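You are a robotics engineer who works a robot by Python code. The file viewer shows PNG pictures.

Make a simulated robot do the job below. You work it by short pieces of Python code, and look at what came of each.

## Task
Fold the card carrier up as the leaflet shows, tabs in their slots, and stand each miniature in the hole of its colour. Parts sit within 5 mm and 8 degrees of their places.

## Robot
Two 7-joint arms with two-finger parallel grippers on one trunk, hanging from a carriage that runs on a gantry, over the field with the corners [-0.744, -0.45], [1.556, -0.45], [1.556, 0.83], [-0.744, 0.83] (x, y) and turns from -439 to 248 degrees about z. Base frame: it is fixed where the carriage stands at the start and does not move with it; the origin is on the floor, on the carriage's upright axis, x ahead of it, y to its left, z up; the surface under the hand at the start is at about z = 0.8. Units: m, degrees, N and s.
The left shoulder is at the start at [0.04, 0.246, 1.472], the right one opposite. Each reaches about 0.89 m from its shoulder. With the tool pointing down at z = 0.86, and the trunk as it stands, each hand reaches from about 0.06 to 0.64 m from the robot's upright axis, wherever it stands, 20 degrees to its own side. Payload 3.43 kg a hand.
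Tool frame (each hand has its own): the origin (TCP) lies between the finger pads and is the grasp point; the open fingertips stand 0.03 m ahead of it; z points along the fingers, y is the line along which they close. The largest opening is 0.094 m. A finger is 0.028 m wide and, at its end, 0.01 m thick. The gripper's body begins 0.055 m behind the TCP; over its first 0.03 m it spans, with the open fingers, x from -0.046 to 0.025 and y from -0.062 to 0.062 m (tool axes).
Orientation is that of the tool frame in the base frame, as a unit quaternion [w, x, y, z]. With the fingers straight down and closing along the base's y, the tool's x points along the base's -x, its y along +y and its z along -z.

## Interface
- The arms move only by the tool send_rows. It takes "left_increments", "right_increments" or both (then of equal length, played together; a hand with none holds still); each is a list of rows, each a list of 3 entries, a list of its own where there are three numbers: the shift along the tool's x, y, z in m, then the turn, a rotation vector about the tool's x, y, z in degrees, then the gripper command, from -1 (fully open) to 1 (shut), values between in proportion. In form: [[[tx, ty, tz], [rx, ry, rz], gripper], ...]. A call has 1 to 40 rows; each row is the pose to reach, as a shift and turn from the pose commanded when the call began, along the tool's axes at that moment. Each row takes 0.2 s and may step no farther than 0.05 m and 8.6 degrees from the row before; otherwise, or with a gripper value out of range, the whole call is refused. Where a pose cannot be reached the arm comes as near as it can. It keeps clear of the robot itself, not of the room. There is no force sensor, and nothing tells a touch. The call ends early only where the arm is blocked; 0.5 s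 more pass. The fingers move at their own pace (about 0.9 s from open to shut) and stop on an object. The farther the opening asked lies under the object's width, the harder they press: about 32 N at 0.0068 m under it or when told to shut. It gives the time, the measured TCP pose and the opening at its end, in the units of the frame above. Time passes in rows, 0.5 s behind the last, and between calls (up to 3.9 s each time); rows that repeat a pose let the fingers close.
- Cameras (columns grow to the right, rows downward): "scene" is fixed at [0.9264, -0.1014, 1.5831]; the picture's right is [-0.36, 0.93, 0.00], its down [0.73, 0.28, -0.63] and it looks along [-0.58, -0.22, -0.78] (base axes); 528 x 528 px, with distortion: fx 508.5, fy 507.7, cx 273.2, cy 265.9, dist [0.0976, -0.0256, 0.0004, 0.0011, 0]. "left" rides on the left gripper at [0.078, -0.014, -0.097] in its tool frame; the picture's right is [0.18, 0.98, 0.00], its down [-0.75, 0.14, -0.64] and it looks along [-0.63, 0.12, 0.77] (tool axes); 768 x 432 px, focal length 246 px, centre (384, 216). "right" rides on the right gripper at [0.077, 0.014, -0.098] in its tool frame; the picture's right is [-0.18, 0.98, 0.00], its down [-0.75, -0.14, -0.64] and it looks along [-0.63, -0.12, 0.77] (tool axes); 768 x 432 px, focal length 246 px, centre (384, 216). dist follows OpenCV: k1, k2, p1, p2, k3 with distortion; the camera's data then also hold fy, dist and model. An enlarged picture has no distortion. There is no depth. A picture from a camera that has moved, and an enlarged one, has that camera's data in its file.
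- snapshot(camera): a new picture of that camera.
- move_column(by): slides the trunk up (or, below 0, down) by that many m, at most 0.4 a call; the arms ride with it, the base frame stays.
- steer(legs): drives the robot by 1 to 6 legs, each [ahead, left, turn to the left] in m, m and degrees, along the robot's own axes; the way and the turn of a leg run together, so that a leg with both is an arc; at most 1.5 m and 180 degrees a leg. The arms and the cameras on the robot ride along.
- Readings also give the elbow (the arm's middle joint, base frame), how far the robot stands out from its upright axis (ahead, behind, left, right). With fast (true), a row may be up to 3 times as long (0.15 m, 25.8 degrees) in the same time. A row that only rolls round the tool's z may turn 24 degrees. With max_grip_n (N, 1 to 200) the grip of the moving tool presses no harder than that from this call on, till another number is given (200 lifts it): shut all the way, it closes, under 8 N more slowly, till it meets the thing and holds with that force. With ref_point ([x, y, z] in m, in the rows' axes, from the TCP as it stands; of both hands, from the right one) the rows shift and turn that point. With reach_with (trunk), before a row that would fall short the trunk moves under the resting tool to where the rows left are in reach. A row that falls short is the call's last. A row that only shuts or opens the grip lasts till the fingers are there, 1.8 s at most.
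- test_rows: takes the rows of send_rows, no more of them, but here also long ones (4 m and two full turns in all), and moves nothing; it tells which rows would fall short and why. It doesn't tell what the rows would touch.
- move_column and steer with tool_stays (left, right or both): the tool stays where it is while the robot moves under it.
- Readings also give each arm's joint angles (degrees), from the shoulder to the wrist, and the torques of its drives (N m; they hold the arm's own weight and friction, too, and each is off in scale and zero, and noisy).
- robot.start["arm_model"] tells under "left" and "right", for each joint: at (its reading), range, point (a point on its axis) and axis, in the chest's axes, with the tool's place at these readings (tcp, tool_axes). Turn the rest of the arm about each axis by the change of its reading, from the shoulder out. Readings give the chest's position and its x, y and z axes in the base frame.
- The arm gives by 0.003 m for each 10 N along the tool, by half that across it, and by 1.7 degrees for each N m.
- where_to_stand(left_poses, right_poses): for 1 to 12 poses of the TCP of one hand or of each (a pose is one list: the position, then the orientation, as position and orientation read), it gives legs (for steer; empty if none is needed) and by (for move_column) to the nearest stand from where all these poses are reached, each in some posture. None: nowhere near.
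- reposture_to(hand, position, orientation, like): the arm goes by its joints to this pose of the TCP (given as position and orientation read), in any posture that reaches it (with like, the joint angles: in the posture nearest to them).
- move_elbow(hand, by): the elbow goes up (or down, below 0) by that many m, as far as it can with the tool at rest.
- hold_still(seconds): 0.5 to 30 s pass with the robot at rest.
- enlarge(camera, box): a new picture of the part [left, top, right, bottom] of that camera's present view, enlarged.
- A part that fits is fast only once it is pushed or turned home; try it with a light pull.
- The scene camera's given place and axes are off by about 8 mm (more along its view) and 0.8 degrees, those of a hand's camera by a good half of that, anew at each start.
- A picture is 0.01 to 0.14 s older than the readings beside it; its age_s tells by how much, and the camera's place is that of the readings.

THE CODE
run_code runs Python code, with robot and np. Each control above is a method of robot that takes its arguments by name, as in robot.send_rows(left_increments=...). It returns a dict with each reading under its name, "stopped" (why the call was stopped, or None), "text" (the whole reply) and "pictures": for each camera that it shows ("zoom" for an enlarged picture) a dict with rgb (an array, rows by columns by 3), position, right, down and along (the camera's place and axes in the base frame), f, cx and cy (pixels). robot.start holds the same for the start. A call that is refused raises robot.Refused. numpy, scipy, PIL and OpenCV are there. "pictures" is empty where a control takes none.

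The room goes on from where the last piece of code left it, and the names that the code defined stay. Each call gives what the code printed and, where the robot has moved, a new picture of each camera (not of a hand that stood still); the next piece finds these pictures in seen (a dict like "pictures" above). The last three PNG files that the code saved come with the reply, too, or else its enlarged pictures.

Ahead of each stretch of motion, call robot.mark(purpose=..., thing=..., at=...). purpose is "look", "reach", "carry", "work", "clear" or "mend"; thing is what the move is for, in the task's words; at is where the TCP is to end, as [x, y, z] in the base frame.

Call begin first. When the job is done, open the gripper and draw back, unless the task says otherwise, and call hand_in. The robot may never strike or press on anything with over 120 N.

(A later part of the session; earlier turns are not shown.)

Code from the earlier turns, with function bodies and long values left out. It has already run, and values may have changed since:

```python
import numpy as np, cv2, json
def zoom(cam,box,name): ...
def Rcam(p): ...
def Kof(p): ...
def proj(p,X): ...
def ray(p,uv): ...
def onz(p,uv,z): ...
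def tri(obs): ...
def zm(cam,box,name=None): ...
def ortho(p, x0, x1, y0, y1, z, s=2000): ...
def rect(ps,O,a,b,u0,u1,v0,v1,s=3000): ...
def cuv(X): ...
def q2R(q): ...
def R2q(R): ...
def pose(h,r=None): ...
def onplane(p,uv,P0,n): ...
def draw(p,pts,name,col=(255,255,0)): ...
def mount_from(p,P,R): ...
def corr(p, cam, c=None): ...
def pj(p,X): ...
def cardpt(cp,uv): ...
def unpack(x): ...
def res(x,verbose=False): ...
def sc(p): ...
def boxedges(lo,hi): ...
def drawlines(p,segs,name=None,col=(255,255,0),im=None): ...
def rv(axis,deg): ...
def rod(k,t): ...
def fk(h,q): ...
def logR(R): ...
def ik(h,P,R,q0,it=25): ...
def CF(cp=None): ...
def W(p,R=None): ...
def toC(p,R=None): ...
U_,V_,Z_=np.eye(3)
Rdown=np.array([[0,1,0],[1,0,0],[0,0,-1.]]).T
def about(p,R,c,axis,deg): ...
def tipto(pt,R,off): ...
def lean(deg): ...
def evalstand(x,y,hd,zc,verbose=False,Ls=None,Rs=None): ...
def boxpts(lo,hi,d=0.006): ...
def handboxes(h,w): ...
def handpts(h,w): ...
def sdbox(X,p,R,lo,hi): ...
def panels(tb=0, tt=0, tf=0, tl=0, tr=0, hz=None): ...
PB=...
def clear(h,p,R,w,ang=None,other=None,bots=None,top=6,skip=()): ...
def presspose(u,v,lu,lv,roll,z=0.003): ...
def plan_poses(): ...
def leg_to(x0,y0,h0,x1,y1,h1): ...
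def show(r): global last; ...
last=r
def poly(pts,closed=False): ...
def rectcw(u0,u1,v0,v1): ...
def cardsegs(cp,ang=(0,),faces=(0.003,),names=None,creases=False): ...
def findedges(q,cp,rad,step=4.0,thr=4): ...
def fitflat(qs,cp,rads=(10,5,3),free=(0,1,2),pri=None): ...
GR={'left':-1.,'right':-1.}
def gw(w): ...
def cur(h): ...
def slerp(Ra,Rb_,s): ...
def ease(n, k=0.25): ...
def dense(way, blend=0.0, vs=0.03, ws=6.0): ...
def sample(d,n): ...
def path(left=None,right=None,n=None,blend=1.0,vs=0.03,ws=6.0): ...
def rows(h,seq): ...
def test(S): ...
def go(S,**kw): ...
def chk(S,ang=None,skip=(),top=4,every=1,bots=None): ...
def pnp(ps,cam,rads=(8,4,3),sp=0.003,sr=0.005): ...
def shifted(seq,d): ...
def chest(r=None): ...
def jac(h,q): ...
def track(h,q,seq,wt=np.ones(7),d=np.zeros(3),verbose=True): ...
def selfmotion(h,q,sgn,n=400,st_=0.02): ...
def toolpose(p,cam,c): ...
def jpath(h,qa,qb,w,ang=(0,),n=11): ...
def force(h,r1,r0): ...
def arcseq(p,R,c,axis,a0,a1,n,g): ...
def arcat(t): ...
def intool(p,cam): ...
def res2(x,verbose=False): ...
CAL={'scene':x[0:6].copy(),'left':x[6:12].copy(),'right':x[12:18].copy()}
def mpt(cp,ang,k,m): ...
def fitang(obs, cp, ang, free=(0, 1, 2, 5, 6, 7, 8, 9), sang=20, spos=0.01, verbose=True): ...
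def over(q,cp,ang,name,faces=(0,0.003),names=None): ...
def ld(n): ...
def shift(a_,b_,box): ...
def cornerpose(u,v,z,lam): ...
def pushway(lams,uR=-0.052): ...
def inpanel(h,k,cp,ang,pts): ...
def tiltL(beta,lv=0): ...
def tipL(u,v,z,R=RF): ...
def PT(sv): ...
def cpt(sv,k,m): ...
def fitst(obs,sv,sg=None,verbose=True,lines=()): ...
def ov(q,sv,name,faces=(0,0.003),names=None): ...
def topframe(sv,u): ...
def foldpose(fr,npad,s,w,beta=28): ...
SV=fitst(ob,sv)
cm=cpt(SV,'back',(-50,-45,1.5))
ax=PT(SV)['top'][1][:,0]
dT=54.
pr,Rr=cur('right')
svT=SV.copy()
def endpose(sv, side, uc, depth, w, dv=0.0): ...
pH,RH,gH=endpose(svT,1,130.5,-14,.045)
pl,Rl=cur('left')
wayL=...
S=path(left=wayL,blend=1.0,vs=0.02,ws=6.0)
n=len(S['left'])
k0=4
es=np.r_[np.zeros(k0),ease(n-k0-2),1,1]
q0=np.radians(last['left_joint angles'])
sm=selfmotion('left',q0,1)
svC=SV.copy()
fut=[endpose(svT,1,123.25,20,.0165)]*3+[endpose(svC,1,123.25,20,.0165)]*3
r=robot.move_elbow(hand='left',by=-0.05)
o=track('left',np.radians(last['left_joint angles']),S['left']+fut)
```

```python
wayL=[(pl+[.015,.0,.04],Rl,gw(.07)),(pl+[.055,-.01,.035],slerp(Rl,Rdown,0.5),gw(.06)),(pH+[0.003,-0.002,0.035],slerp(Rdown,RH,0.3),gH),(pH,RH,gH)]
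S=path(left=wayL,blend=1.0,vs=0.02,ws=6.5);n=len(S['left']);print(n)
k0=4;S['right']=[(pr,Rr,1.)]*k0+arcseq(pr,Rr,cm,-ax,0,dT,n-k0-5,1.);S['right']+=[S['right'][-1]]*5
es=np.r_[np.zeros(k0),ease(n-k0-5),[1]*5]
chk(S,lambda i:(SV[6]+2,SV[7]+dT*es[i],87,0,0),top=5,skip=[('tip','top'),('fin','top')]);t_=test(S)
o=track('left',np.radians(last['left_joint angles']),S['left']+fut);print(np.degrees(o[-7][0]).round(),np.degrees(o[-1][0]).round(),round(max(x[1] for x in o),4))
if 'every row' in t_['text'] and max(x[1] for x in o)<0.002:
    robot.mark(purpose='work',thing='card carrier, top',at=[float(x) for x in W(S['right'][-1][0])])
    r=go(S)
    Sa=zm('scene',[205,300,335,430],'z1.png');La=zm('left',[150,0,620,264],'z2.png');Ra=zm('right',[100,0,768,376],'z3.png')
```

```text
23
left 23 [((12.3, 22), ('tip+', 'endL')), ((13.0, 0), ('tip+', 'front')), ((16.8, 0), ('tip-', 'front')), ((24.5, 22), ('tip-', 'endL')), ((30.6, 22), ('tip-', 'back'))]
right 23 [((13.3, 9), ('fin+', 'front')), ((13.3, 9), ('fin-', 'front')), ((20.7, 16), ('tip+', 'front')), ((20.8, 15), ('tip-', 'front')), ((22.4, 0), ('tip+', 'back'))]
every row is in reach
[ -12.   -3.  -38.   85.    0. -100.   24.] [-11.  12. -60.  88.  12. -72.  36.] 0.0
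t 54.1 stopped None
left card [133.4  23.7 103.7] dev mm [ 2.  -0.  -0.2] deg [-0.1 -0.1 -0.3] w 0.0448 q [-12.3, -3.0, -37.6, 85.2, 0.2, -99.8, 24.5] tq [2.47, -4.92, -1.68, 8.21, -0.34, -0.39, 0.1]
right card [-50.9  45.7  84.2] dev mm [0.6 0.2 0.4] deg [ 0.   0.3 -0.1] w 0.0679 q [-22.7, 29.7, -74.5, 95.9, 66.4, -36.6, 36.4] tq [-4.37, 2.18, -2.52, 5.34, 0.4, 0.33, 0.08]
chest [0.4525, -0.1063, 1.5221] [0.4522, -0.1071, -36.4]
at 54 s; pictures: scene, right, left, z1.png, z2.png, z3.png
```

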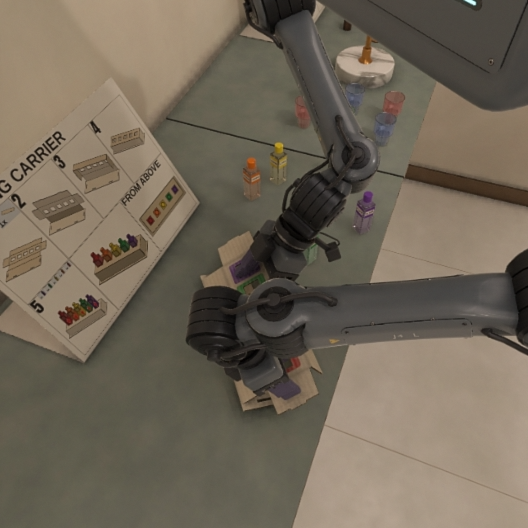

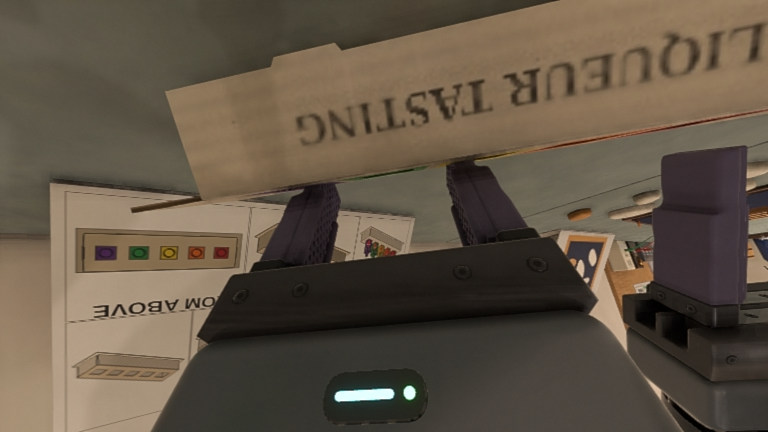

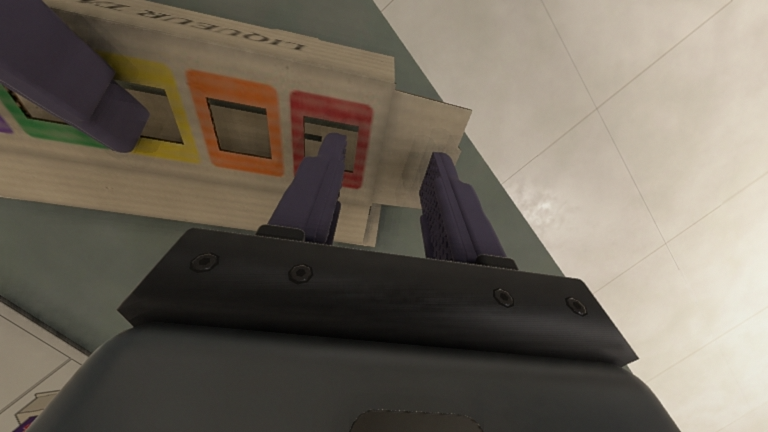

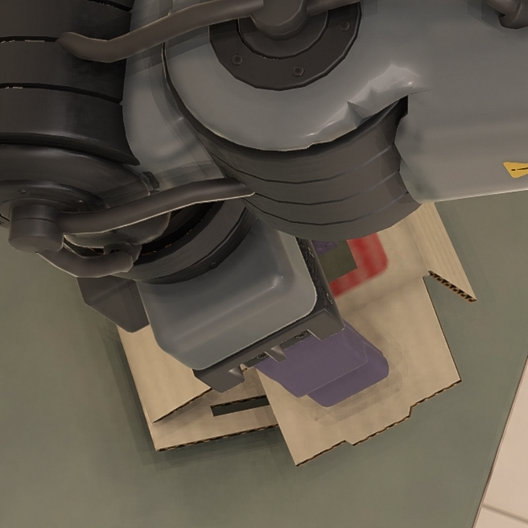

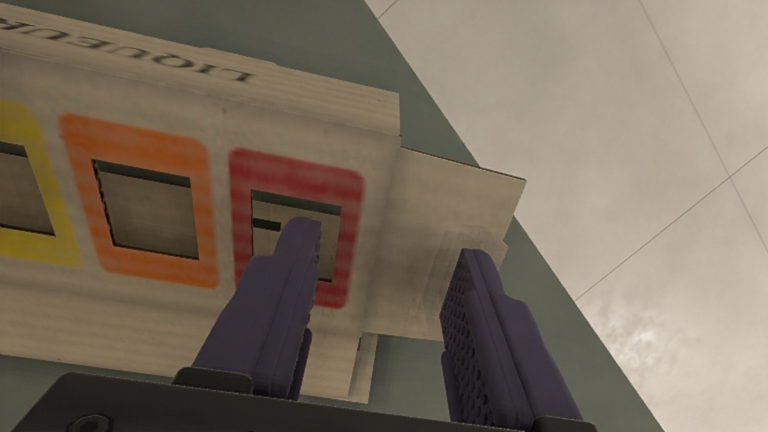

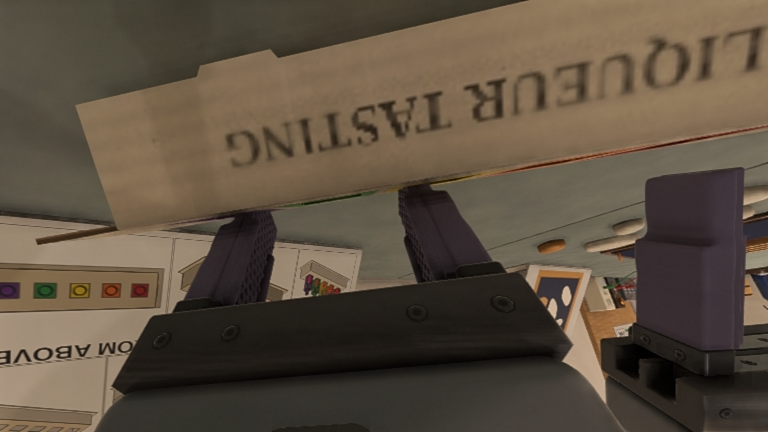

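```python
qa,ql,qs=corr(Ra,'right'),corr(La,'left'),sc(Sa)
ob=[(qa,(76,106),'front',(-130,-168.5,0)),(qa,(199,66),'front',(-82,-171.4,0)),(qa,(270,49),'front',(-58,-171.4,0)),
(ql,(252,190),'top',(85,-100,0)),(ql,(341,207),'top',(115,-100,0)),(ql,(332,282),'top',(115,-70,0)),(ql,(92,159),'top',(35,-100,0)),(ql,(190,178),'top',(65,-100,0)),(ql,(199,260),'top',(65,-70,0)),(ql,(114,246),'top',(35,-70,0)),(ql,(525,181),'endL',(173.5,-120,0)),(ql,(399,93),'front',(130,-168.5,0)),(ql,(368,403),'floor',(140.5,0,3)),
(qs,(475,298),'front',(130,-168.5,0)),(qs,(461,379),'endL',(173.5,-120,0)),(qs,(296,463),'endL',(173.5,-50,0)),(qs,(158,449),'floor',(140.5,0,3)),(qs,(154,420),'back',(130,0,1.5)),(qs,(214,416),'floor',(132.25,25.3,3))]
ln=[(qs,(270,425),'floor',(140.5,0,3),(140.5,90,3))]
sv=svT.copy();sv[1]=-25;sv[6]=125;sv[7]=30;SV=fitst(ob,sv,sg=[20,20,15,20,1,8,25,25,15,15,15],lines=ln);print(SV[6]+SV[7]-SV[3])
ov(qs,SV,'z1.png');ov(ql,SV,'z2.png')
```

```text
res mm [0.8 0.9 1.5 0.2 0.3 0.3 0.8 0.5 0.1 0.2 1.2 0.9 0.6 1.3 0.6 1.1 0.8 2.5 0.2] [0.1]
state [  1.5 -35.4  21.7 -13.8  -0.2   0.8 138.8   1.6  87.3  -0.6   0. ] 
sd    [ 0.2  0.4  0.7  1.4  0.2  0.1  1.6  1.6  0.8  1.3 15. ]
154.18536122830807
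at 54 s; pictures: z1.png, z2.png
```

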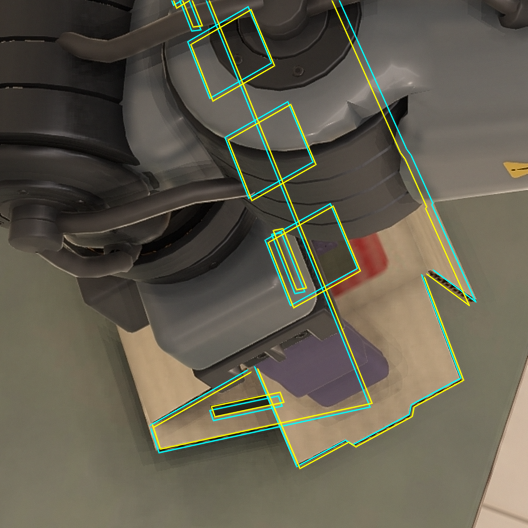

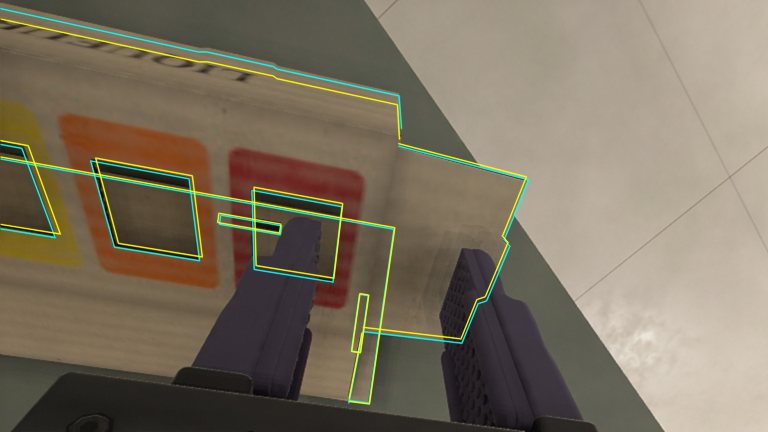

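```python
c2=cpt(SV,'back',(95,-45,1.5));print(c2*1000,cpt(SV,'back',(-130,-45,1.5))*1000)
RP=lean(-10)
def wallpt(tw,rho=.036,off=.001):
    a_=np.radians(tw);return c2-rho*np.array([0,-np.cos(a_),np.sin(a_)])+off*np.array([0,-np.sin(a_),-np.cos(a_)])
def wp(X,R=RP,g=1.): return tipto(X,R,[.0138,0,.03]),R,g
pl,Rl=cur('left')
way=[(pl+[-.02,-.035,0.0],slerp(Rl,RP,0.5),0.6),wp(wallpt(153)+[0,-.004,.018])]
S1_=path(left=way,blend=0.8,vs=0.018,ws=5)
arcw=[wp(wallpt(153)+[0,-.002,.007])]+[wp(wallpt(153+(89-153)*s)) for s in np.r_[0,ease(10)]]
S={'left':S1_['left']+arcw}
pr,Rr=cur('right');S['right']=[(pr,Rr,1.)]*(len(S['left'])-1)+[(pr+[0,0,-0.0008],Rr,1.)]
for p,R,g in S1_['left']:
    T=PT(SV);X=np.concatenate([p+v_@R.T for v_ in handpts('left',(1-g)*.047).values()]);print(round(min(sdbox(X,*T[k],*PB[k]).min() for k in T)*1000,1),end=' ')
chk(S,None,top=3,skip=[('tip','top')]);t_=test(S)
if 'every row' in t_['text']:
    robot.mark(purpose='work',thing='card carrier, back wall',at=[float(x) for x in W(S['left'][-1][0])])
    r=go(S)
    Sa=zm('scene',[205,300,335,430],'z1.png');La=zm('left',[150,0,620,264],'z2.png');Ra=zm('right',[100,0,768,376],'z3.png')
```

```text
[95.831   6.2377 44.1448] [-129.145     3.0079   43.5527]
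17.1 23.4 26.1 22.6 19.1 17.5 left 18 [((3.3, 17), ('tip+', 'table')), ((3.3, 17), ('tip-', 'table')), ((28.9, 17), ('fin+', 'table'))]
right 18 [((50.2, 17), ('tip-', 'table')), ((50.3, 17), ('tip+', 'table')), ((58.8, 12), ('body', 'left.cam'))]
every row is in reach
t 58.1 stopped None
left card [ 96.3 -15.5  37.3] dev mm [ 0.4 -2.6  2.1] deg [-0.6 -0.1 -0.1] w 0.0 q [-5.2, -3.2, -47.9, 70.0, 3.5, -76.7, 30.4] tq [-0.29, -4.56, -1.38, 5.97, -0.66, -1.15, 0.11]
right card [-48.9  45.7  84.5] dev mm [2.5 0.1 1.5] deg [0.1 0.2 1.1] w 0.0679 q [-22.7, 30.2, -74.8, 96.3, 66.0, -36.4, 36.1] tq [-2.67, 2.8, -0.63, 5.57, 1.05, 0.4, 0.45]
chest [0.4526, -0.1066, 1.5221] [0.4522, -0.1072, -36.4]
at 58 s; pictures: scene, left, z1.png, z2.png, z3.png
```

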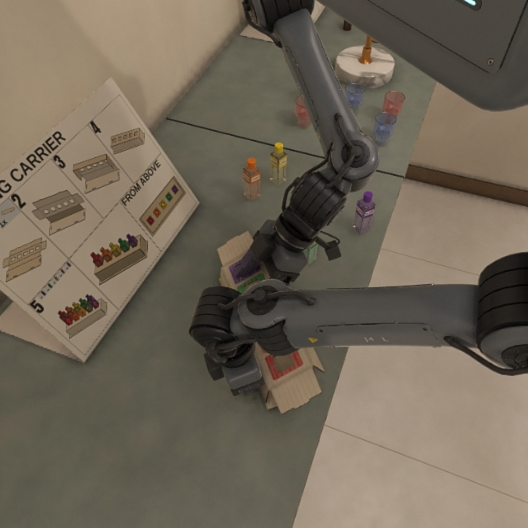

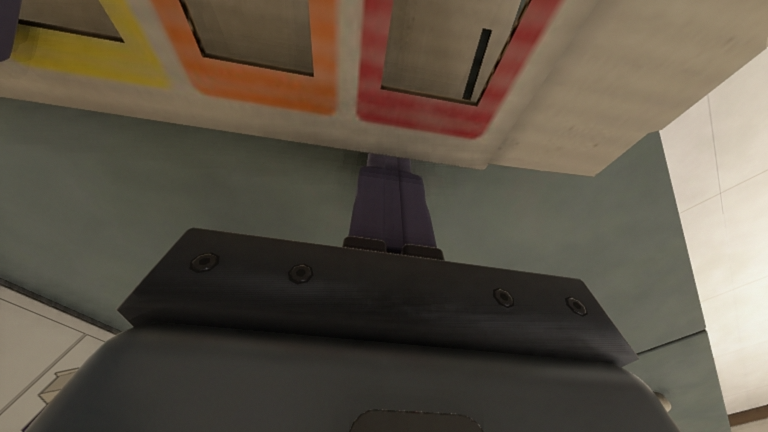

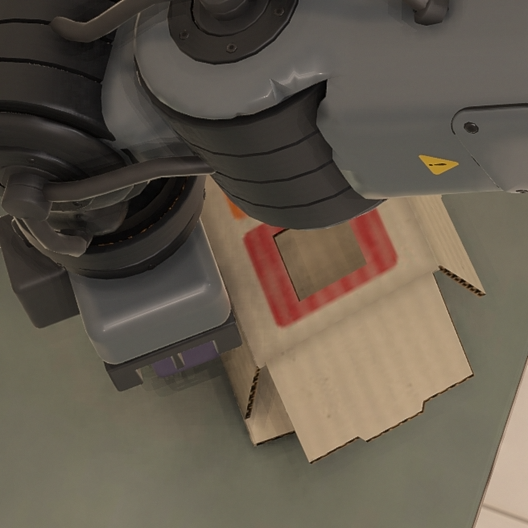

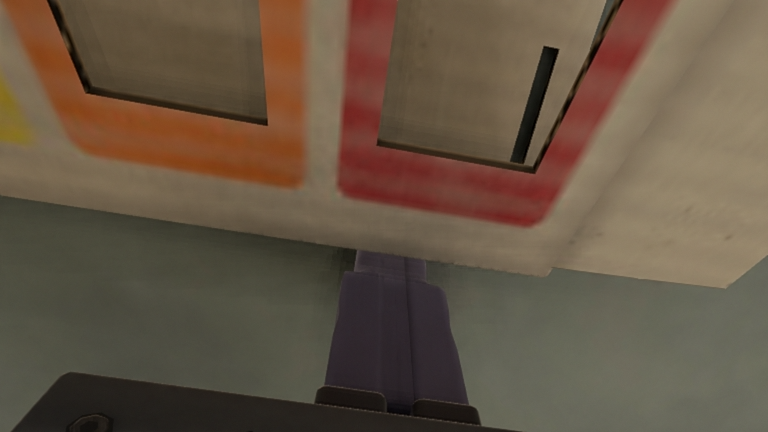

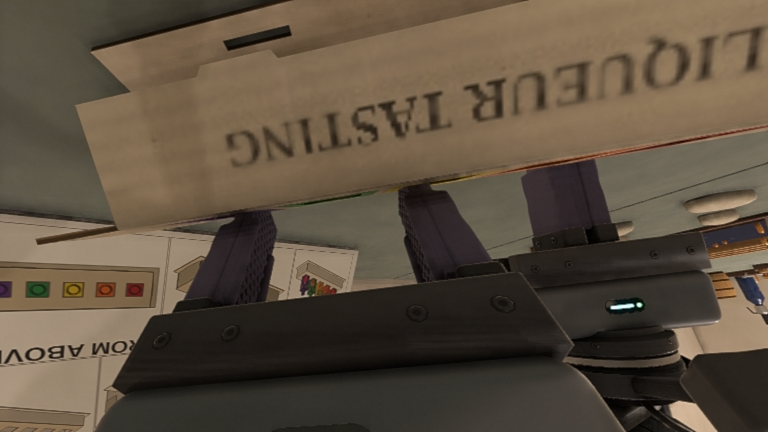

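```python
qa,ql,qs=corr(Ra,'right'),corr(La,'left'),sc(Sa)
ob=[(qa,(76,106),'front',(-130,-168.5,0)),(qa,(199,66),'front',(-82,-171.4,0)),(qa,(270,49),'front',(-58,-171.4,0)),(qa,(91,51),'floor',(-140.5,90.3,3)),(qa,(257,38),'floor',(-70,80,3)),
(ql,(377,146),'top',(85,-70,0)),(ql,(536,173),'top',(115,-70,0)),(ql,(268,126),'top',(65,-70,0)),(ql,(85,93),'top',(35,-70,0)),(ql,(726,288),'endL',(173.5,-50,0)),(ql,(551,47),'floor',(130,54.7,3)),
(qs,(486,292),'front',(130,-168.5,0)),(qs,(473,373),'endL',(173.5,-120,0)),(qs,(310,461),'endL',(173.5,-50,0)),(qs,(254,443),'floor',(140.5,0,3)),(qs,(248,418),'back',(130,0,1.5)),(qs,(259,368),'back',(130,-45,1.5)),(qs,(300,301),'top',(115,-70,0)),(qs,(274,236),'top',(85,-70,0))]
sv=SV.copy();sv[1]=0;sv[2]=0;sv[3]=0;sv[6]=98;sv[7]=56;SV=fitst(ob,sv,sg=[20,20,2,3,1,8,25,25,15,15,15]);print(SV[6]+SV[7]-SV[3])
print(cpt(SV,'back',(95,-45,1.5))*1000,cpt(SV,'back',(-130,-45,1.5))*1000)
```

```text
res mm [0.5 0.7 1.3 1.  0.8 1.5 1.2 0.9 1.1 1.5 1.1 0.9 0.5 1.3 0.5 1.4 1.6 1.5 1.8] []
state [ 0.9  0.8 -0.1 -2.   0.   1.8 93.4 60.7 83.8  1.6  0. ] 
sd    [ 0.2  0.4  0.7  0.8  0.2  0.1  1.   1.   0.8  1.3 15. ]
156.0298242701586
[95.7593  8.1484 46.156 ] [-129.1251    0.9383   46.188 ]
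at 58 s; pictures: none, as the robot has not moved
```

```python
svE=SV.copy();svE[5]=1.0
pH,RH,gH=endpose(svE,1,130.5,-12,.045)
pl,Rl=cur('left')
way=[(pl+[0,-.008,.012],Rl,1.),(pl+[0.012,-.006,.05],slerp(Rl,RH,0.4),0.6),(pH+[-.005,-.012,.004],slerp(Rl,RH,0.9),gH),(pH,RH,gH)]
S=path(left=way,blend=0.6,vs=0.018,ws=5)
for p,R,g in S['left']:
    T=PT(SV);X=np.concatenate([p+v_@R.T for v_ in handpts('left',(1-g)*.047).values()]);print(round(min(sdbox(X,*T[k],*PB[k]).min() for k in T)*1000,1),end=' ')
t_=test(S)
if 'every row' in t_['text']:
    robot.mark(purpose='reach',thing='card carrier, end flap',at=[float(x) for x in W(pH)])
    r=go(S)
    Sa=zm('scene',[225,310,335,420],'z1.png');La=zm('left',[180,40,520,231],'z2.png');Ra=zm('right',[100,0,768,376],'z3.png')
```

```text
1.5 5.6 6.7 15.3 18.7 17.0 12.6 every row is in reach
t 59.9 stopped None
left card [129.6  25.9 104. ] dev mm [-1.4  0.1  2. ] deg [0.1 0.1 0.1] w 0.0451 q [-12.8, -3.0, -37.9, 85.3, 0.6, -99.0, 24.9] tq [3.16, -5.58, -1.58, 7.64, -0.23, -0.39, 0.15]
right card [-48.8  45.5  82.5] dev mm [ 2.6 -0.1 -0.5] deg [ 0.   0.3 -0. ] w 0.0679 q [-22.7, 29.5, -74.4, 95.6, 66.4, -36.6, 36.4] tq [-4.31, 1.98, -2.41, 5.8, 0.51, 0.33, 0.07]
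chest [0.4525, -0.1063, 1.522] [0.4522, -0.1071, -36.4]
at 60 s; pictures: scene, left, z1.png, z2.png, z3.png
```

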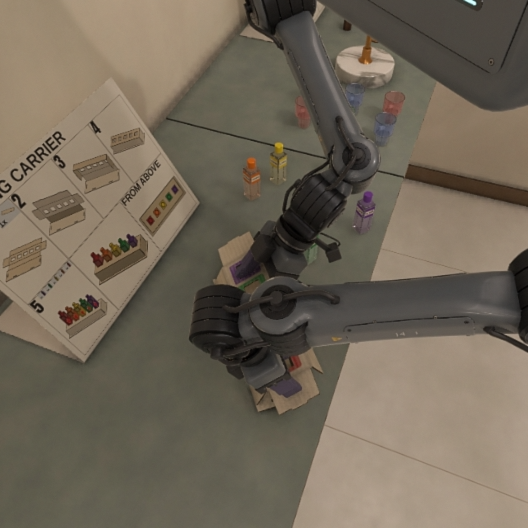

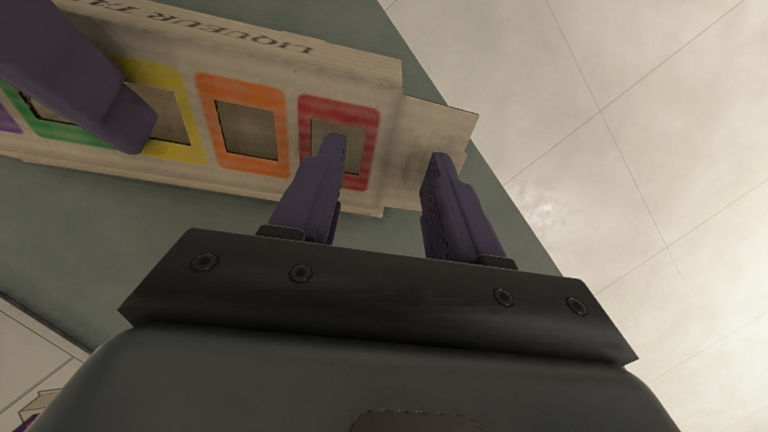

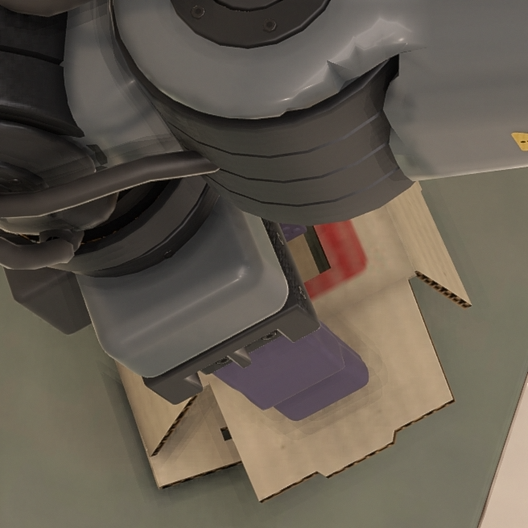

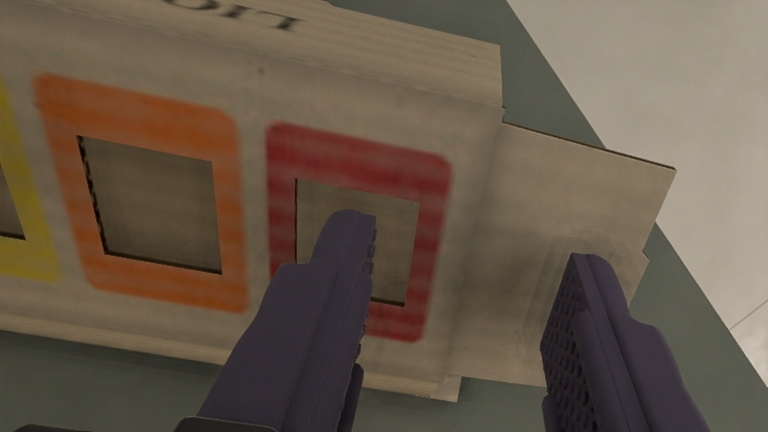

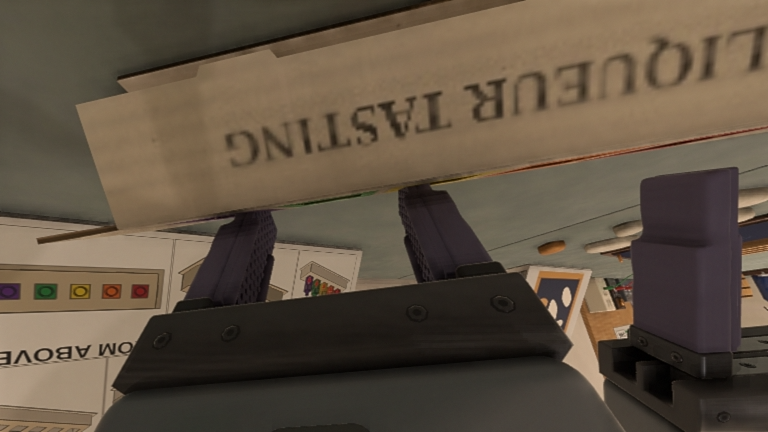

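```python
qa,ql,qs=corr(Ra,'right'),corr(La,'left'),sc(Sa)
obL=[(ql,(296,178),'top',(85,-100,0)),(ql,(419,202),'top',(115,-100,0)),(ql,(405,306),'top',(115,-70,0)),(ql,(77,135),'top',(35,-100,0)),(ql,(212,162),'top',(65,-100,0)),(ql,(222,275),'top',(65,-70,0)),(ql,(103,254),'top',(35,-70,0)),(ql,(675,170),'endL',(173.5,-120,0)),(ql,(500,44),'front',(130,-168.5,0)),(ql,(458,402),'floor',(140.5,0,3))]
ob=[(qa,(76,106),'front',(-130,-168.5,0)),(qa,(199,66),'front',(-82,-171.4,0)),(qa,(270,49),'front',(-58,-171.4,0)),(qa,(117,80),'floor',(-140.5,90.3,3))]+obL+[
(qs,(472,304),'front',(130,-168.5,0)),(qs,(454,398),'endL',(173.5,-120,0)),(qs,(262,499),'endL',(173.5,-50,0)),(qs,(161,486),'floor',(140.5,0,3)),(qs,(154,454),'back',(130,0,1.5))]
sv=SV.copy();sv[1]=-12;sv[6]=112;sv[7]=42;SV=fitst(ob,sv,sg=[20,20,5,5,1,8,25,25,15,15,15]);print(SV[6]+SV[7]-SV[3])
print(cpt(SV,'back',(95,-45,1.5))*1000,cpt(SV,'back',(-130,-45,1.5))*1000)
def camtool(p,cam):
    # tool pose that goes with this picture's camera pose
    return toolpose(p,cam,CAL[cam])
def intop(sv,p,R,pts):
    T=PT(sv)['top'];return ((p+np.array(pts)@R.T-T[0])@T[1])*1000
svL=fitst(obL,SV,sg=[3,3,3,2,1,1,2,2,2,3,3],verbose=True)
pt,Rt=camtool(La,'left');print((pt-cur('left')[0])*1000)
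w=0.0451/2+0.0008
for s_ in(SV,svL):
    print(intop(s_,pt,Rt,[[.0139,-w,.0303],[-.0131,-w,.0303],[.0139,w,.0303]]),np.degrees(logR(endpose(s_,1,130,0,.04)[1]@Rt.T)))
```

```text
res mm [0.7 0.8 1.3 0.1 0.4 0.5 0.2 0.5 0.2 0.1 0.8 1.2 1.1 0.1 0.2 1.  0.3 0.9 1.3] []
state [  1.  -11.9   2.2  -1.8  -0.1   1.  111.8  41.5  86.3   1.1   0. ] 
sd    [ 0.2  0.3  0.7  0.9  0.2  0.1  1.2  1.2  0.8  1.3 15. ]
155.04229848866458
[95.5912  7.7775 45.1439] [-129.3735    3.8165   44.7055]
res mm [0.2 0.2 0.2 0.2 0.3 0.2 0.5 0.6 0.1 0.4] []
state [  0.5 -11.5   1.8  -1.7  -0.2   0.7 111.7  41.9  84.6   0.    0. ] 
sd    [0.4 0.7 1.  1.5 0.4 0.2 1.5 1.4 1.  1.9 3. ]
[-1.9244  1.0822  0.3799]
[[105.5564 -99.5805 -12.0762]
 [105.4888 -72.5825 -12.3994]
 [152.256  -99.4618 -11.9351]] [ 0.6894 -0.2066  0.059 ]
[[105.9105 -99.7191 -12.4774]
 [105.9413 -72.7198 -12.6724]
 [152.6095 -99.7702 -12.1763]] [ 0.4187 -0.3033 -0.2109]
at 60 s; pictures: none, as the robot has not moved
```

```python
pr0,Rr0=cur('right');cm=cpt(SV,'back',(-50,-45,1.5));Th0=SV[6]+SV[7]-SV[3];T_=PT(SV)['floor'][1];axu=T_[:,0].copy();axu[2]=0;axu/=np.linalg.norm(axu);axv=np.cross(Z_,axu)
print(cm*1000,Th0)
def Rtop(dv,z,Th):
    p,R=about(pr0,Rr0,cm,-axu,Th-Th0);return p+axv*dv+Z_*(z-cm[2]),R,1.
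def foot(tw,rad,Th): return Rtop(-rad*np.cos(np.radians(tw)),.0015+rad*np.sin(np.radians(tw)),Th)
wayA=[Rtop(0,.048,140),Rtop(0,.048,106),Rtop(0,.044,105)]
wayC=[foot(80,.0425,106),foot(70,.042,108),foot(60,.042,113),foot(50,.042,120),foot(40,.042,127),foot(30,.043,135),foot(18,.043,142),foot(8,.044,147),foot(3,.044,149)]
SA=path(right=wayA,blend=0.3,vs=0.004,ws=6)
D=dense([wayA[-1]]+wayC,0.3,0.007,4.5);SC=sample(D,int(len(D[0])/20*1.1))
seqR=[(pr0,Rr0,1.)]*2+SA['right']+SC
pl,Rl=cur('left');SL=path(left=[(pl+[0.01,0,0.078],slerp(Rl,Rdown,0.3),GR['left'])],n=5)['left']
S={'right':seqR,'left':SL+[SL[-1]]*(len(seqR)-5)};print(len(SA['right']),len(SC))
chk(S,None,top=4,every=2);t_=test(S)
```

```text
[-49.3861   5.2248  44.8614] 155.04229848866458
15 12
right 29 [((12.9, 28), ('tip-', 'table')), ((13.0, 28), ('tip+', 'table')), ((36.0, 28), ('fin-', 'table')), ((36.1, 28), ('fin+', 'table'))]
left 29 [((78.5, 0), ('tip+', 'table')), ((78.5, 0), ('tip-', 'table')), ((89.4, 0), ('body', 'right.body')), ((94.1, 18), ('body', 'right.wrist'))]
every row is in reach
at 60 s; pictures: scene
```

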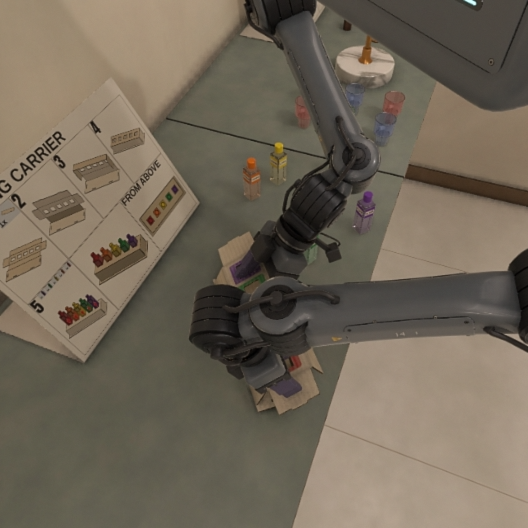

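```python
k=2+len(SA['right'])+4
robot.mark(purpose='work',thing='card carrier, crease between wall and top',at=[float(x) for x in W(seqR[-1][0])])
r=go({h:s[:k] for h,s in S.items()})
Sa=zm('scene',[205,300,335,430],'z1.png');La=zm('left',[100,40,620,332],'z2.png');Ra=zm('right',[100,0,768,376],'z3.png')
```

```text
t 64.6 stopped None
left card [142.1  26.3 180.6] dev mm [1.  0.4 0.6] deg [ 0.  -0.2  0.1] w 0.0451 q [-15.9, 4.0, -42.8, 105.3, 1.1, -105.7, 28.7] tq [2.03, -2.84, -1.37, 8.12, -0.26, -0.24, 0.12]
right card [-48.6 -11.9  93.2] dev mm [ 1.9 -0.7  1.7] deg [ 0.6  0.1 -0.1] w 0.0679 q [-32.3, 10.0, -12.6, 105.7, -23.1, -77.5, 52.4] tq [-1.59, 1.03, -0.83, 6.14, -0.33, 0.01, 0.02]
chest [0.4526, -0.1064, 1.522] [0.4522, -0.1071, -36.4]
at 65 s; pictures: scene, right, left, z1.png, z2.png, z3.png
```

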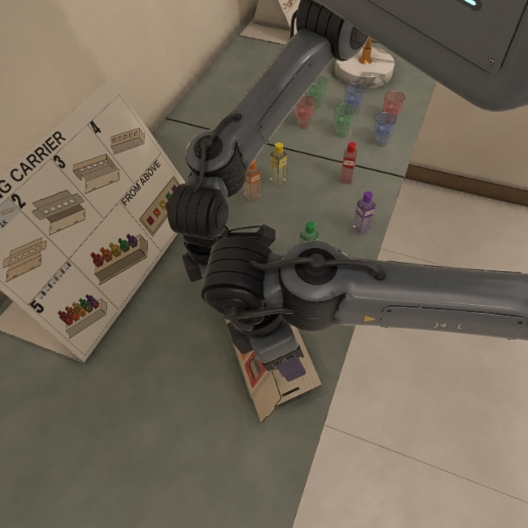

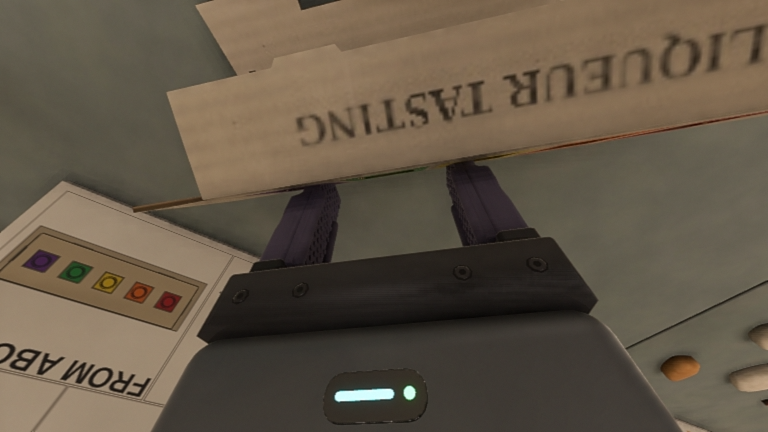

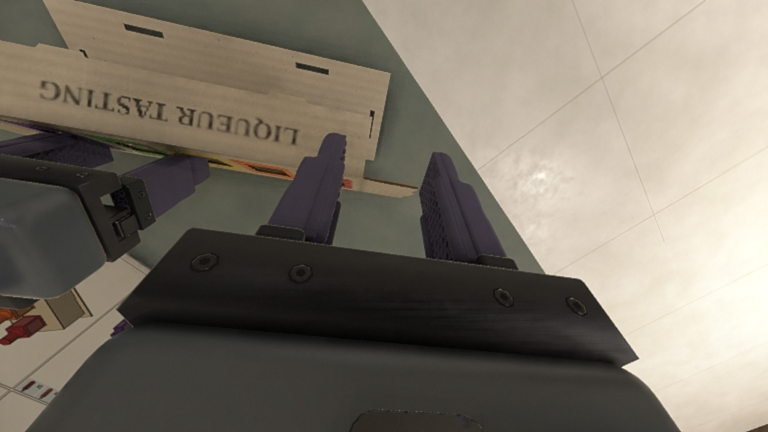

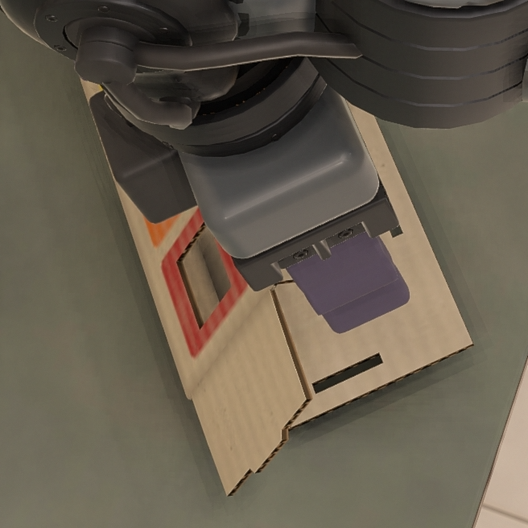

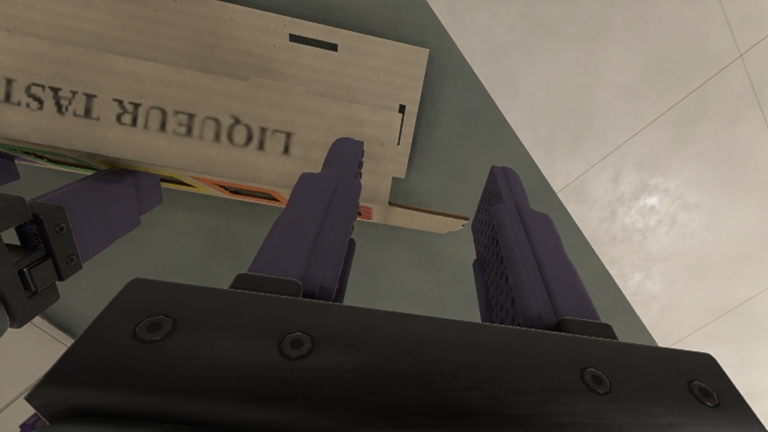

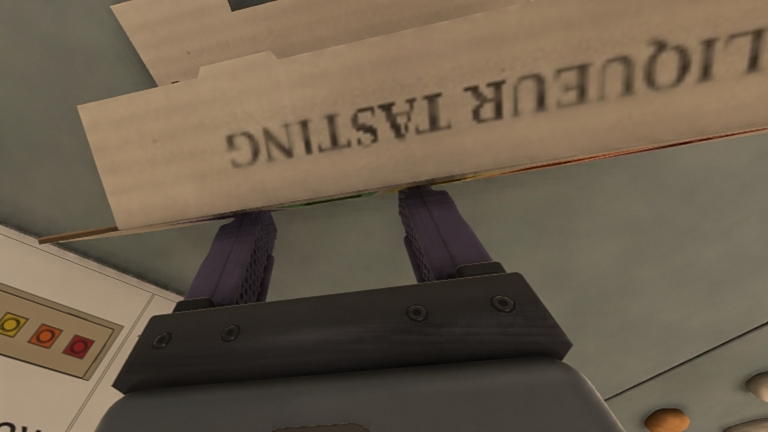

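```python
qa,ql,qs=corr(Ra,'right'),corr(La,'left'),sc(Sa)
ob=[(qa,(77,106),'front',(-130,-168.5,0)),(qa,(199,67),'front',(-82,-171.4,0)),(qa,(270,50),'front',(-58,-171.4,0)),(qa,(110,6),'floor',(-140.5,90.3,3)),
(ql,(429,49),'floor',(140.5,90.3,3)),(ql,(313,42),'floor',(70,80,3)),(qs,(473,343),'floor',(140.5,90.3,3)),(qs,(348,373),'floor',(130,40,3)),(qs,(228,494),'endL',(173.5,-50,0)),(qs,(306,399),'endL',(173.5,-120,0)),(qs,(199,330),'top',(115,-70,0)),(qs,(176,262),'top',(85,-70,0))]
sv=SV.copy();sv[1]=5;sv[2]=0;sv[3]=10;sv[6]=70;sv[7]=52;SV=fitst(ob,sv,sg=[20,20,3,20,1,8,25,25,5,5,5]);print(SV[6]+SV[7]-SV[3])
print(cpt(SV,'back',(95,-45,1.5))*1000,cpt(SV,'back',(-130,-45,1.5))*1000)
```

```text
res mm [0.3 0.3 0.4 0.1 0.4 0.3 0.1 0.1 0.9 0.6 0.2 0.2] []
state [ 1.2 10.4 -0.1 18.2 -0.1  0.3 69.7 63.3 84.9  0.9  0. ] 
sd    [0.4 0.4 0.9 0.8 0.2 0.1 1.  1.  1.  0.8 5. ]
114.87062265838094
[ 96.2547 -17.5199  36.7355] [-128.7421  -18.6845   36.4479]
at 65 s; pictures: none, as the robot has not moved
```

```python
rest=shifted(seqR[k:],axv*0.004)
r=go({'right':rest+[rest[-1]]})
Sa=zm('scene',[205,300,335,430],'z1.png');La=zm('left',[100,40,620,332],'z2.png');Ra=zm('right',[100,0,768,376],'z3.png')
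```

```text
t 66.6 stopped None
left card [142.2  26.5 180.5] dev mm [1.2 0.6 0.5] deg [ 0.  -0.2  0.1] w 0.0451 q [-15.9, 4.0, -42.8, 105.3, 1.1, -105.7, 28.7] tq [1.15, -3.85, -0.18, 8.29, -0.39, -0.24, 0.03]
right card [-49.9   1.2  46.2] dev mm [ 0.8 -0.2  0.2] deg [-0.2  0.4  0.1] w 0.0679 q [-16.9, 31.3, -70.1, 92.6, 49.6, -44.3, 47.1] tq [-2.05, 3.32, -1.44, 5.45, 0.16, 0.29, 0.12]
chest [0.4525, -0.1063, 1.5221] [0.4522, -0.1071, -36.4]
at 67 s; pictures: scene, right, z1.png, z2.png, z3.png
```

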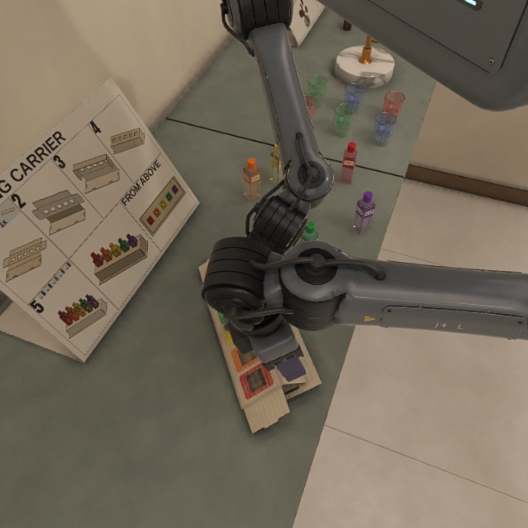

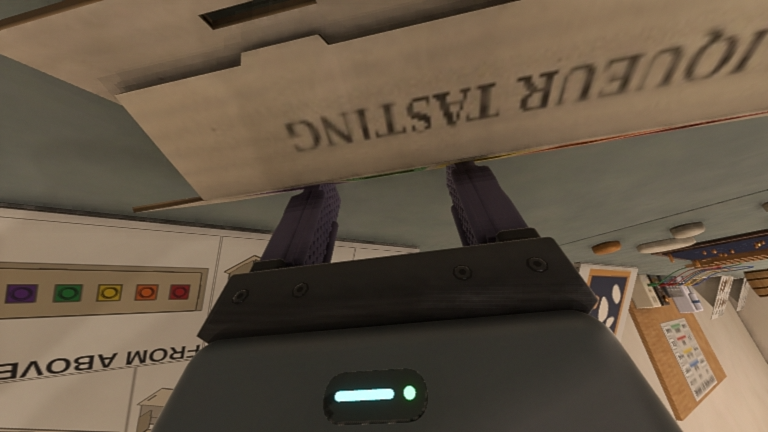

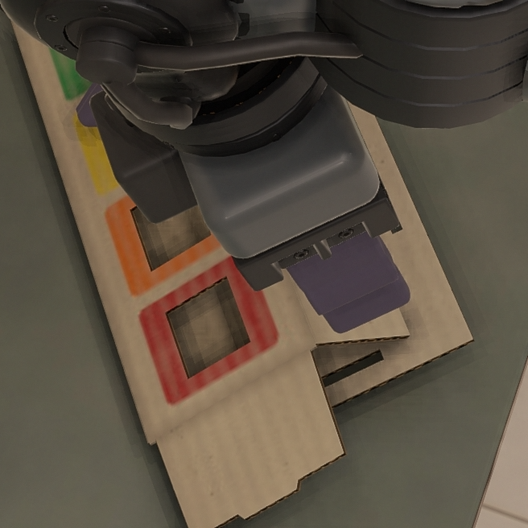

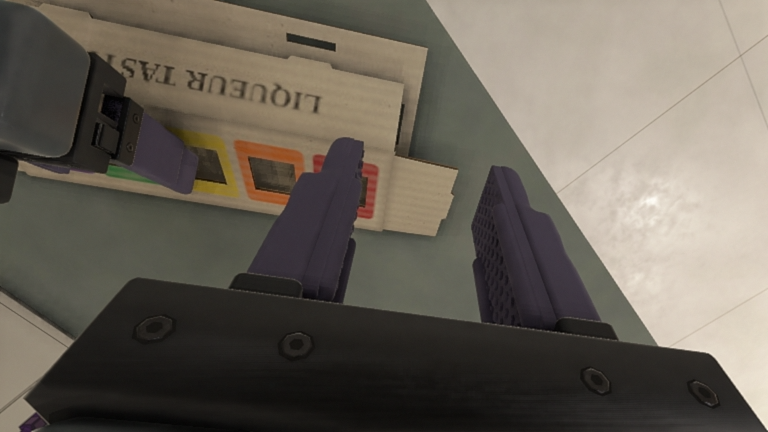

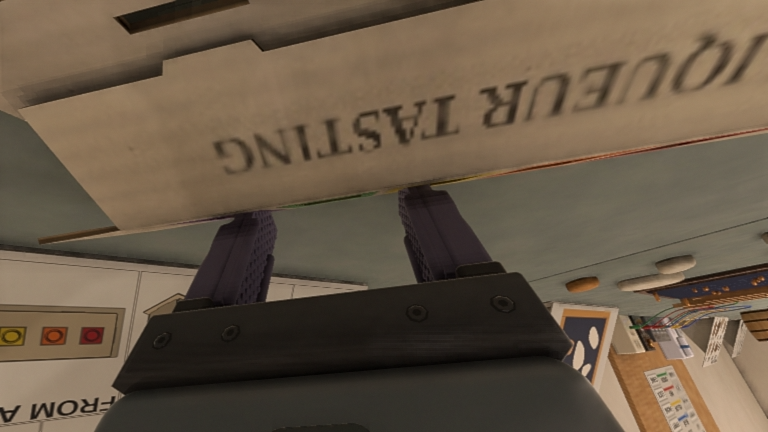

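```python
svE=np.array([1.0,6.1-3,0,0,0,1.0,90,65,87,0,0])
pH,RH,gH=endpose(svE,1,131,-10,.045)
wayD=[shifted([foot(20,.045,148)],axv*.003)[0],shifted([foot(50,.045,151)],axv*.002)[0],Rtop(-.008,.046,154),Rtop(-.003,.0465,155)]
SR=path(right=wayD,blend=0.5,vs=0.008,ws=5)['right'];n=len(SR)
SL=path(left=[(pH-RH[:,2]*0.025,RH,gH),(pH,RH,gH)],n=7)['left']
S={'right':SR+[SR[-1]]*2,'left':[(*cur('left'),GR['left'])]*(n+2-7)+SL};print(n)
chk(S,None,top=3,every=2);t_=test(S)
if 'every row' in t_['text']:
    robot.mark(purpose='work',thing='card carrier, top',at=[float(x) for x in W(SR[-1][0])])
    r=go(S)
    Sa=zm('scene',[225,310,335,420],'z1.png');La=zm('left',[180,40,520,231],'z2.png');Ra=zm('right',[100,0,768,376],'z3.png')
```

```text
10
right 12 [((15.4, 0), ('tip-', 'table')), ((15.5, 0), ('tip+', 'table')), ((38.6, 0), ('fin-', 'table'))]
left 12 [((67.7, 11), ('tip+', 'table')), ((67.7, 11), ('tip-', 'table')), ((86.4, 11), ('body', 'right.body'))]
every row is in reach
t 69.5 stopped None
left card [132.8  22.6 103.4] dev mm [ 1.2 -1.1  2.6] deg [-0.  -0.1  0.2] w 0.0451 q [-12.3, -3.4, -37.3, 84.7, 1.2, -99.7, 24.0] tq [3.17, -5.0, -0.99, 7.18, -0.34, -0.3, -0.03]
right card [-52.6  41.3  87.2] dev mm [-1.2 -1.2  2.5] deg [-0.   0.1  0.1] w 0.0679 q [-21.9, 30.8, -75.3, 96.7, 66.2, -37.3, 37.2] tq [-3.51, 2.25, -2.18, 6.25, 0.5, 0.33, 0.03]
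chest [0.4525, -0.1063, 1.5221] [0.4522, -0.1071, -36.4]
at 69 s; pictures: scene, right, left, z1.png, z2.png, z3.png
```

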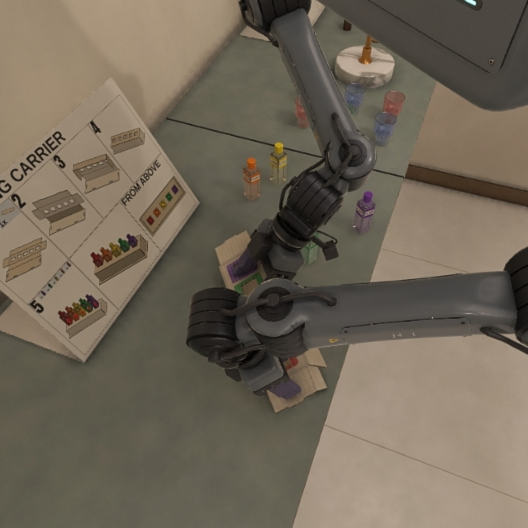

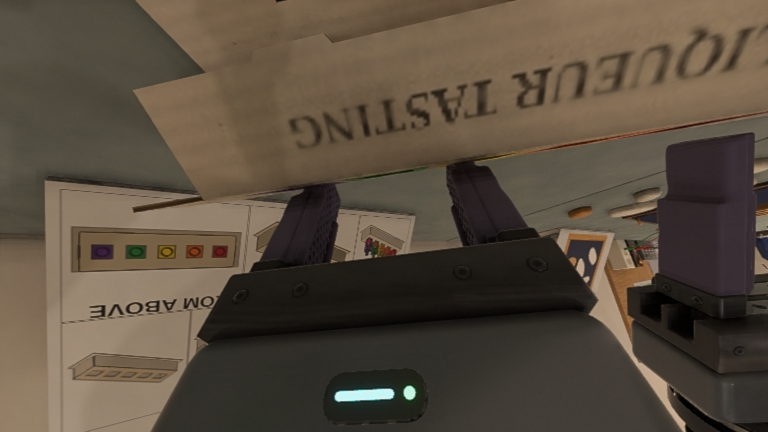

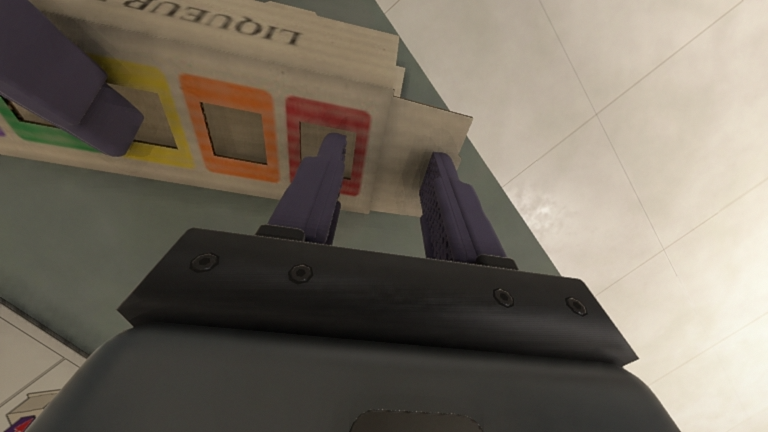

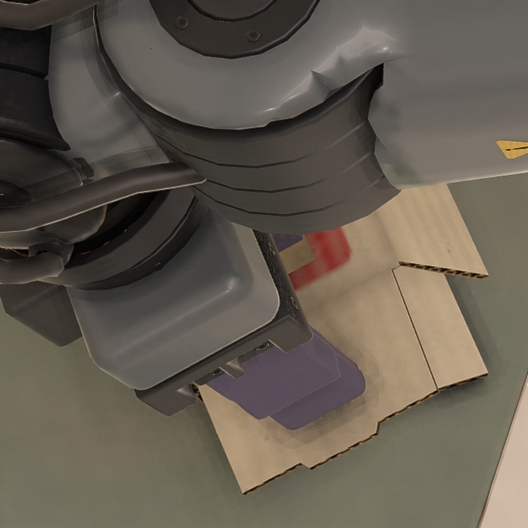

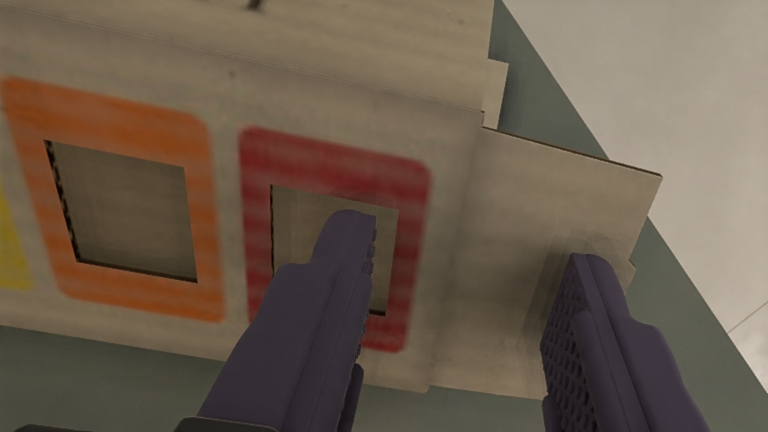

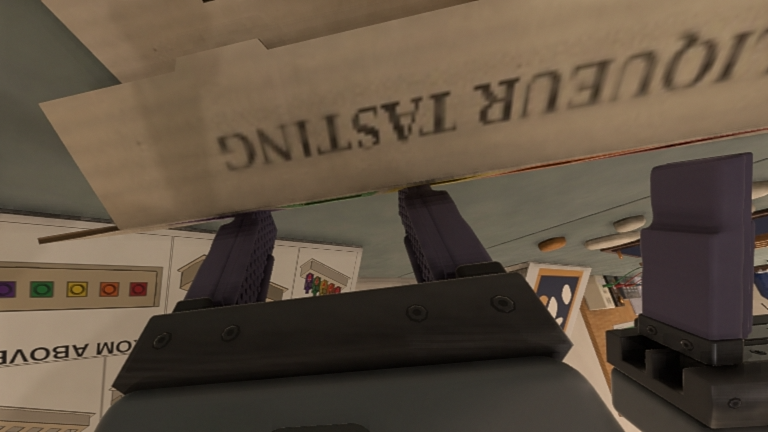

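```python
qa,ql,qs=corr(Ra,'right'),corr(La,'left'),sc(Sa)
obL=[(ql,(271,184),'top',(85,-100,0)),(ql,(398,210),'top',(115,-100,0)),(ql,(385,317),'top',(115,-70,0)),(ql,(44,140),'top',(35,-100,0)),(ql,(184,167),'top',(65,-100,0)),(ql,(197,283),'top',(65,-70,0)),(ql,(76,262),'top',(35,-70,0)),(ql,(661,177),'endL',(173.5,-120,0)),(ql,(508,63),'floor',(140.5,90.3,3))]
ob=[(qa,(39,104),'front',(-130,-168.5,0)),(qa,(177,58),'front',(-82,-171.4,0)),(qa,(257,39),'front',(-58,-171.4,0))]+obL+[
(qs,(489,275),'front',(130,-168.5,0)),(qs,(438,389),'endL',(173.5,-120,0)),(qs,(245,491),'endL',(173.5,-50,0)),(qs,(488,374),'floor',(140.5,90.3,3)),(qs,(398,263),'top',(130,-125,1.5))]
ln=[(qa,(80,45),'floor',(-140.5,90.3,3),(-140.5,0,3))]
sv=svE.copy();sv[1]=12;sv[6]=72;sv[7]=78;sv[8]=65;SV=fitst(ob,sv,sg=[20,20,3,20,1,8,25,25,15,5,5],lines=ln);print(SV[6]+SV[7]-SV[3])
print(cpt(SV,'back',(95,-45,1.5))*1000,cpt(SV,'back',(-130,-45,1.5))*1000)
svL=fitst(obL,SV,sg=[3,3,3,2,1,1,2,2,2,3,3],verbose=True)
pt,Rt=camtool(La,'left');print((pt-cur('left')[0])*1000)
for s_ in(SV,svL):
    print(intop(s_,pt,Rt,[[.0139,-w,.0303],[-.0131,-w,.0303],[.0139,w,.0303]]),np.degrees(logR(endpose(s_,1,130,0,.04)[1]@Rt.T)))
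```

```text
res mm [0.5 1.  1.2 0.6 0.6 0.5 0.3 0.4 0.2 0.3 0.9 0.4 2.1 0.4 0.7 0.9 0.9] [0.4]
state [-1.6 16.9  4.5 -2.5 -0.3  0.9 67.3 84.7 71.   1.7  0. ] 
sd    [0.3 0.6 0.9 1.  0.2 0.1 1.7 1.3 1.1 1.2 5. ]
154.4714493474417
[93.3333  2.8677 48.7891] [-131.6379   -0.5023   47.5146]
res mm [0.3 0.2 0.2 0.1 0.3 0.2 0.2 0.2 0.1] []
state [-2.  17.4  4.4 -1.9 -0.5  0.6 67.5 86.1 71.   0.8  0. ] 
sd    [0.4 0.8 1.  1.1 0.4 0.2 1.6 1.3 2.  2.  3. ]
[-0.2056  0.917   0.9207]
[[ 110.1182 -100.3707   -6.6973]
 [ 110.2032  -73.3725   -6.9945]
 [ 156.8166 -100.5139   -6.3393]] [ 0.638  -0.3092 -0.346 ]
[[ 110.5711 -100.5332   -7.4403]
 [ 110.7333  -73.5341   -7.3003]
 [ 157.2669 -100.8167   -6.8857]] [-0.285  -0.4785 -0.6008]
at 69 s; pictures: none, as the robot has not moved
```

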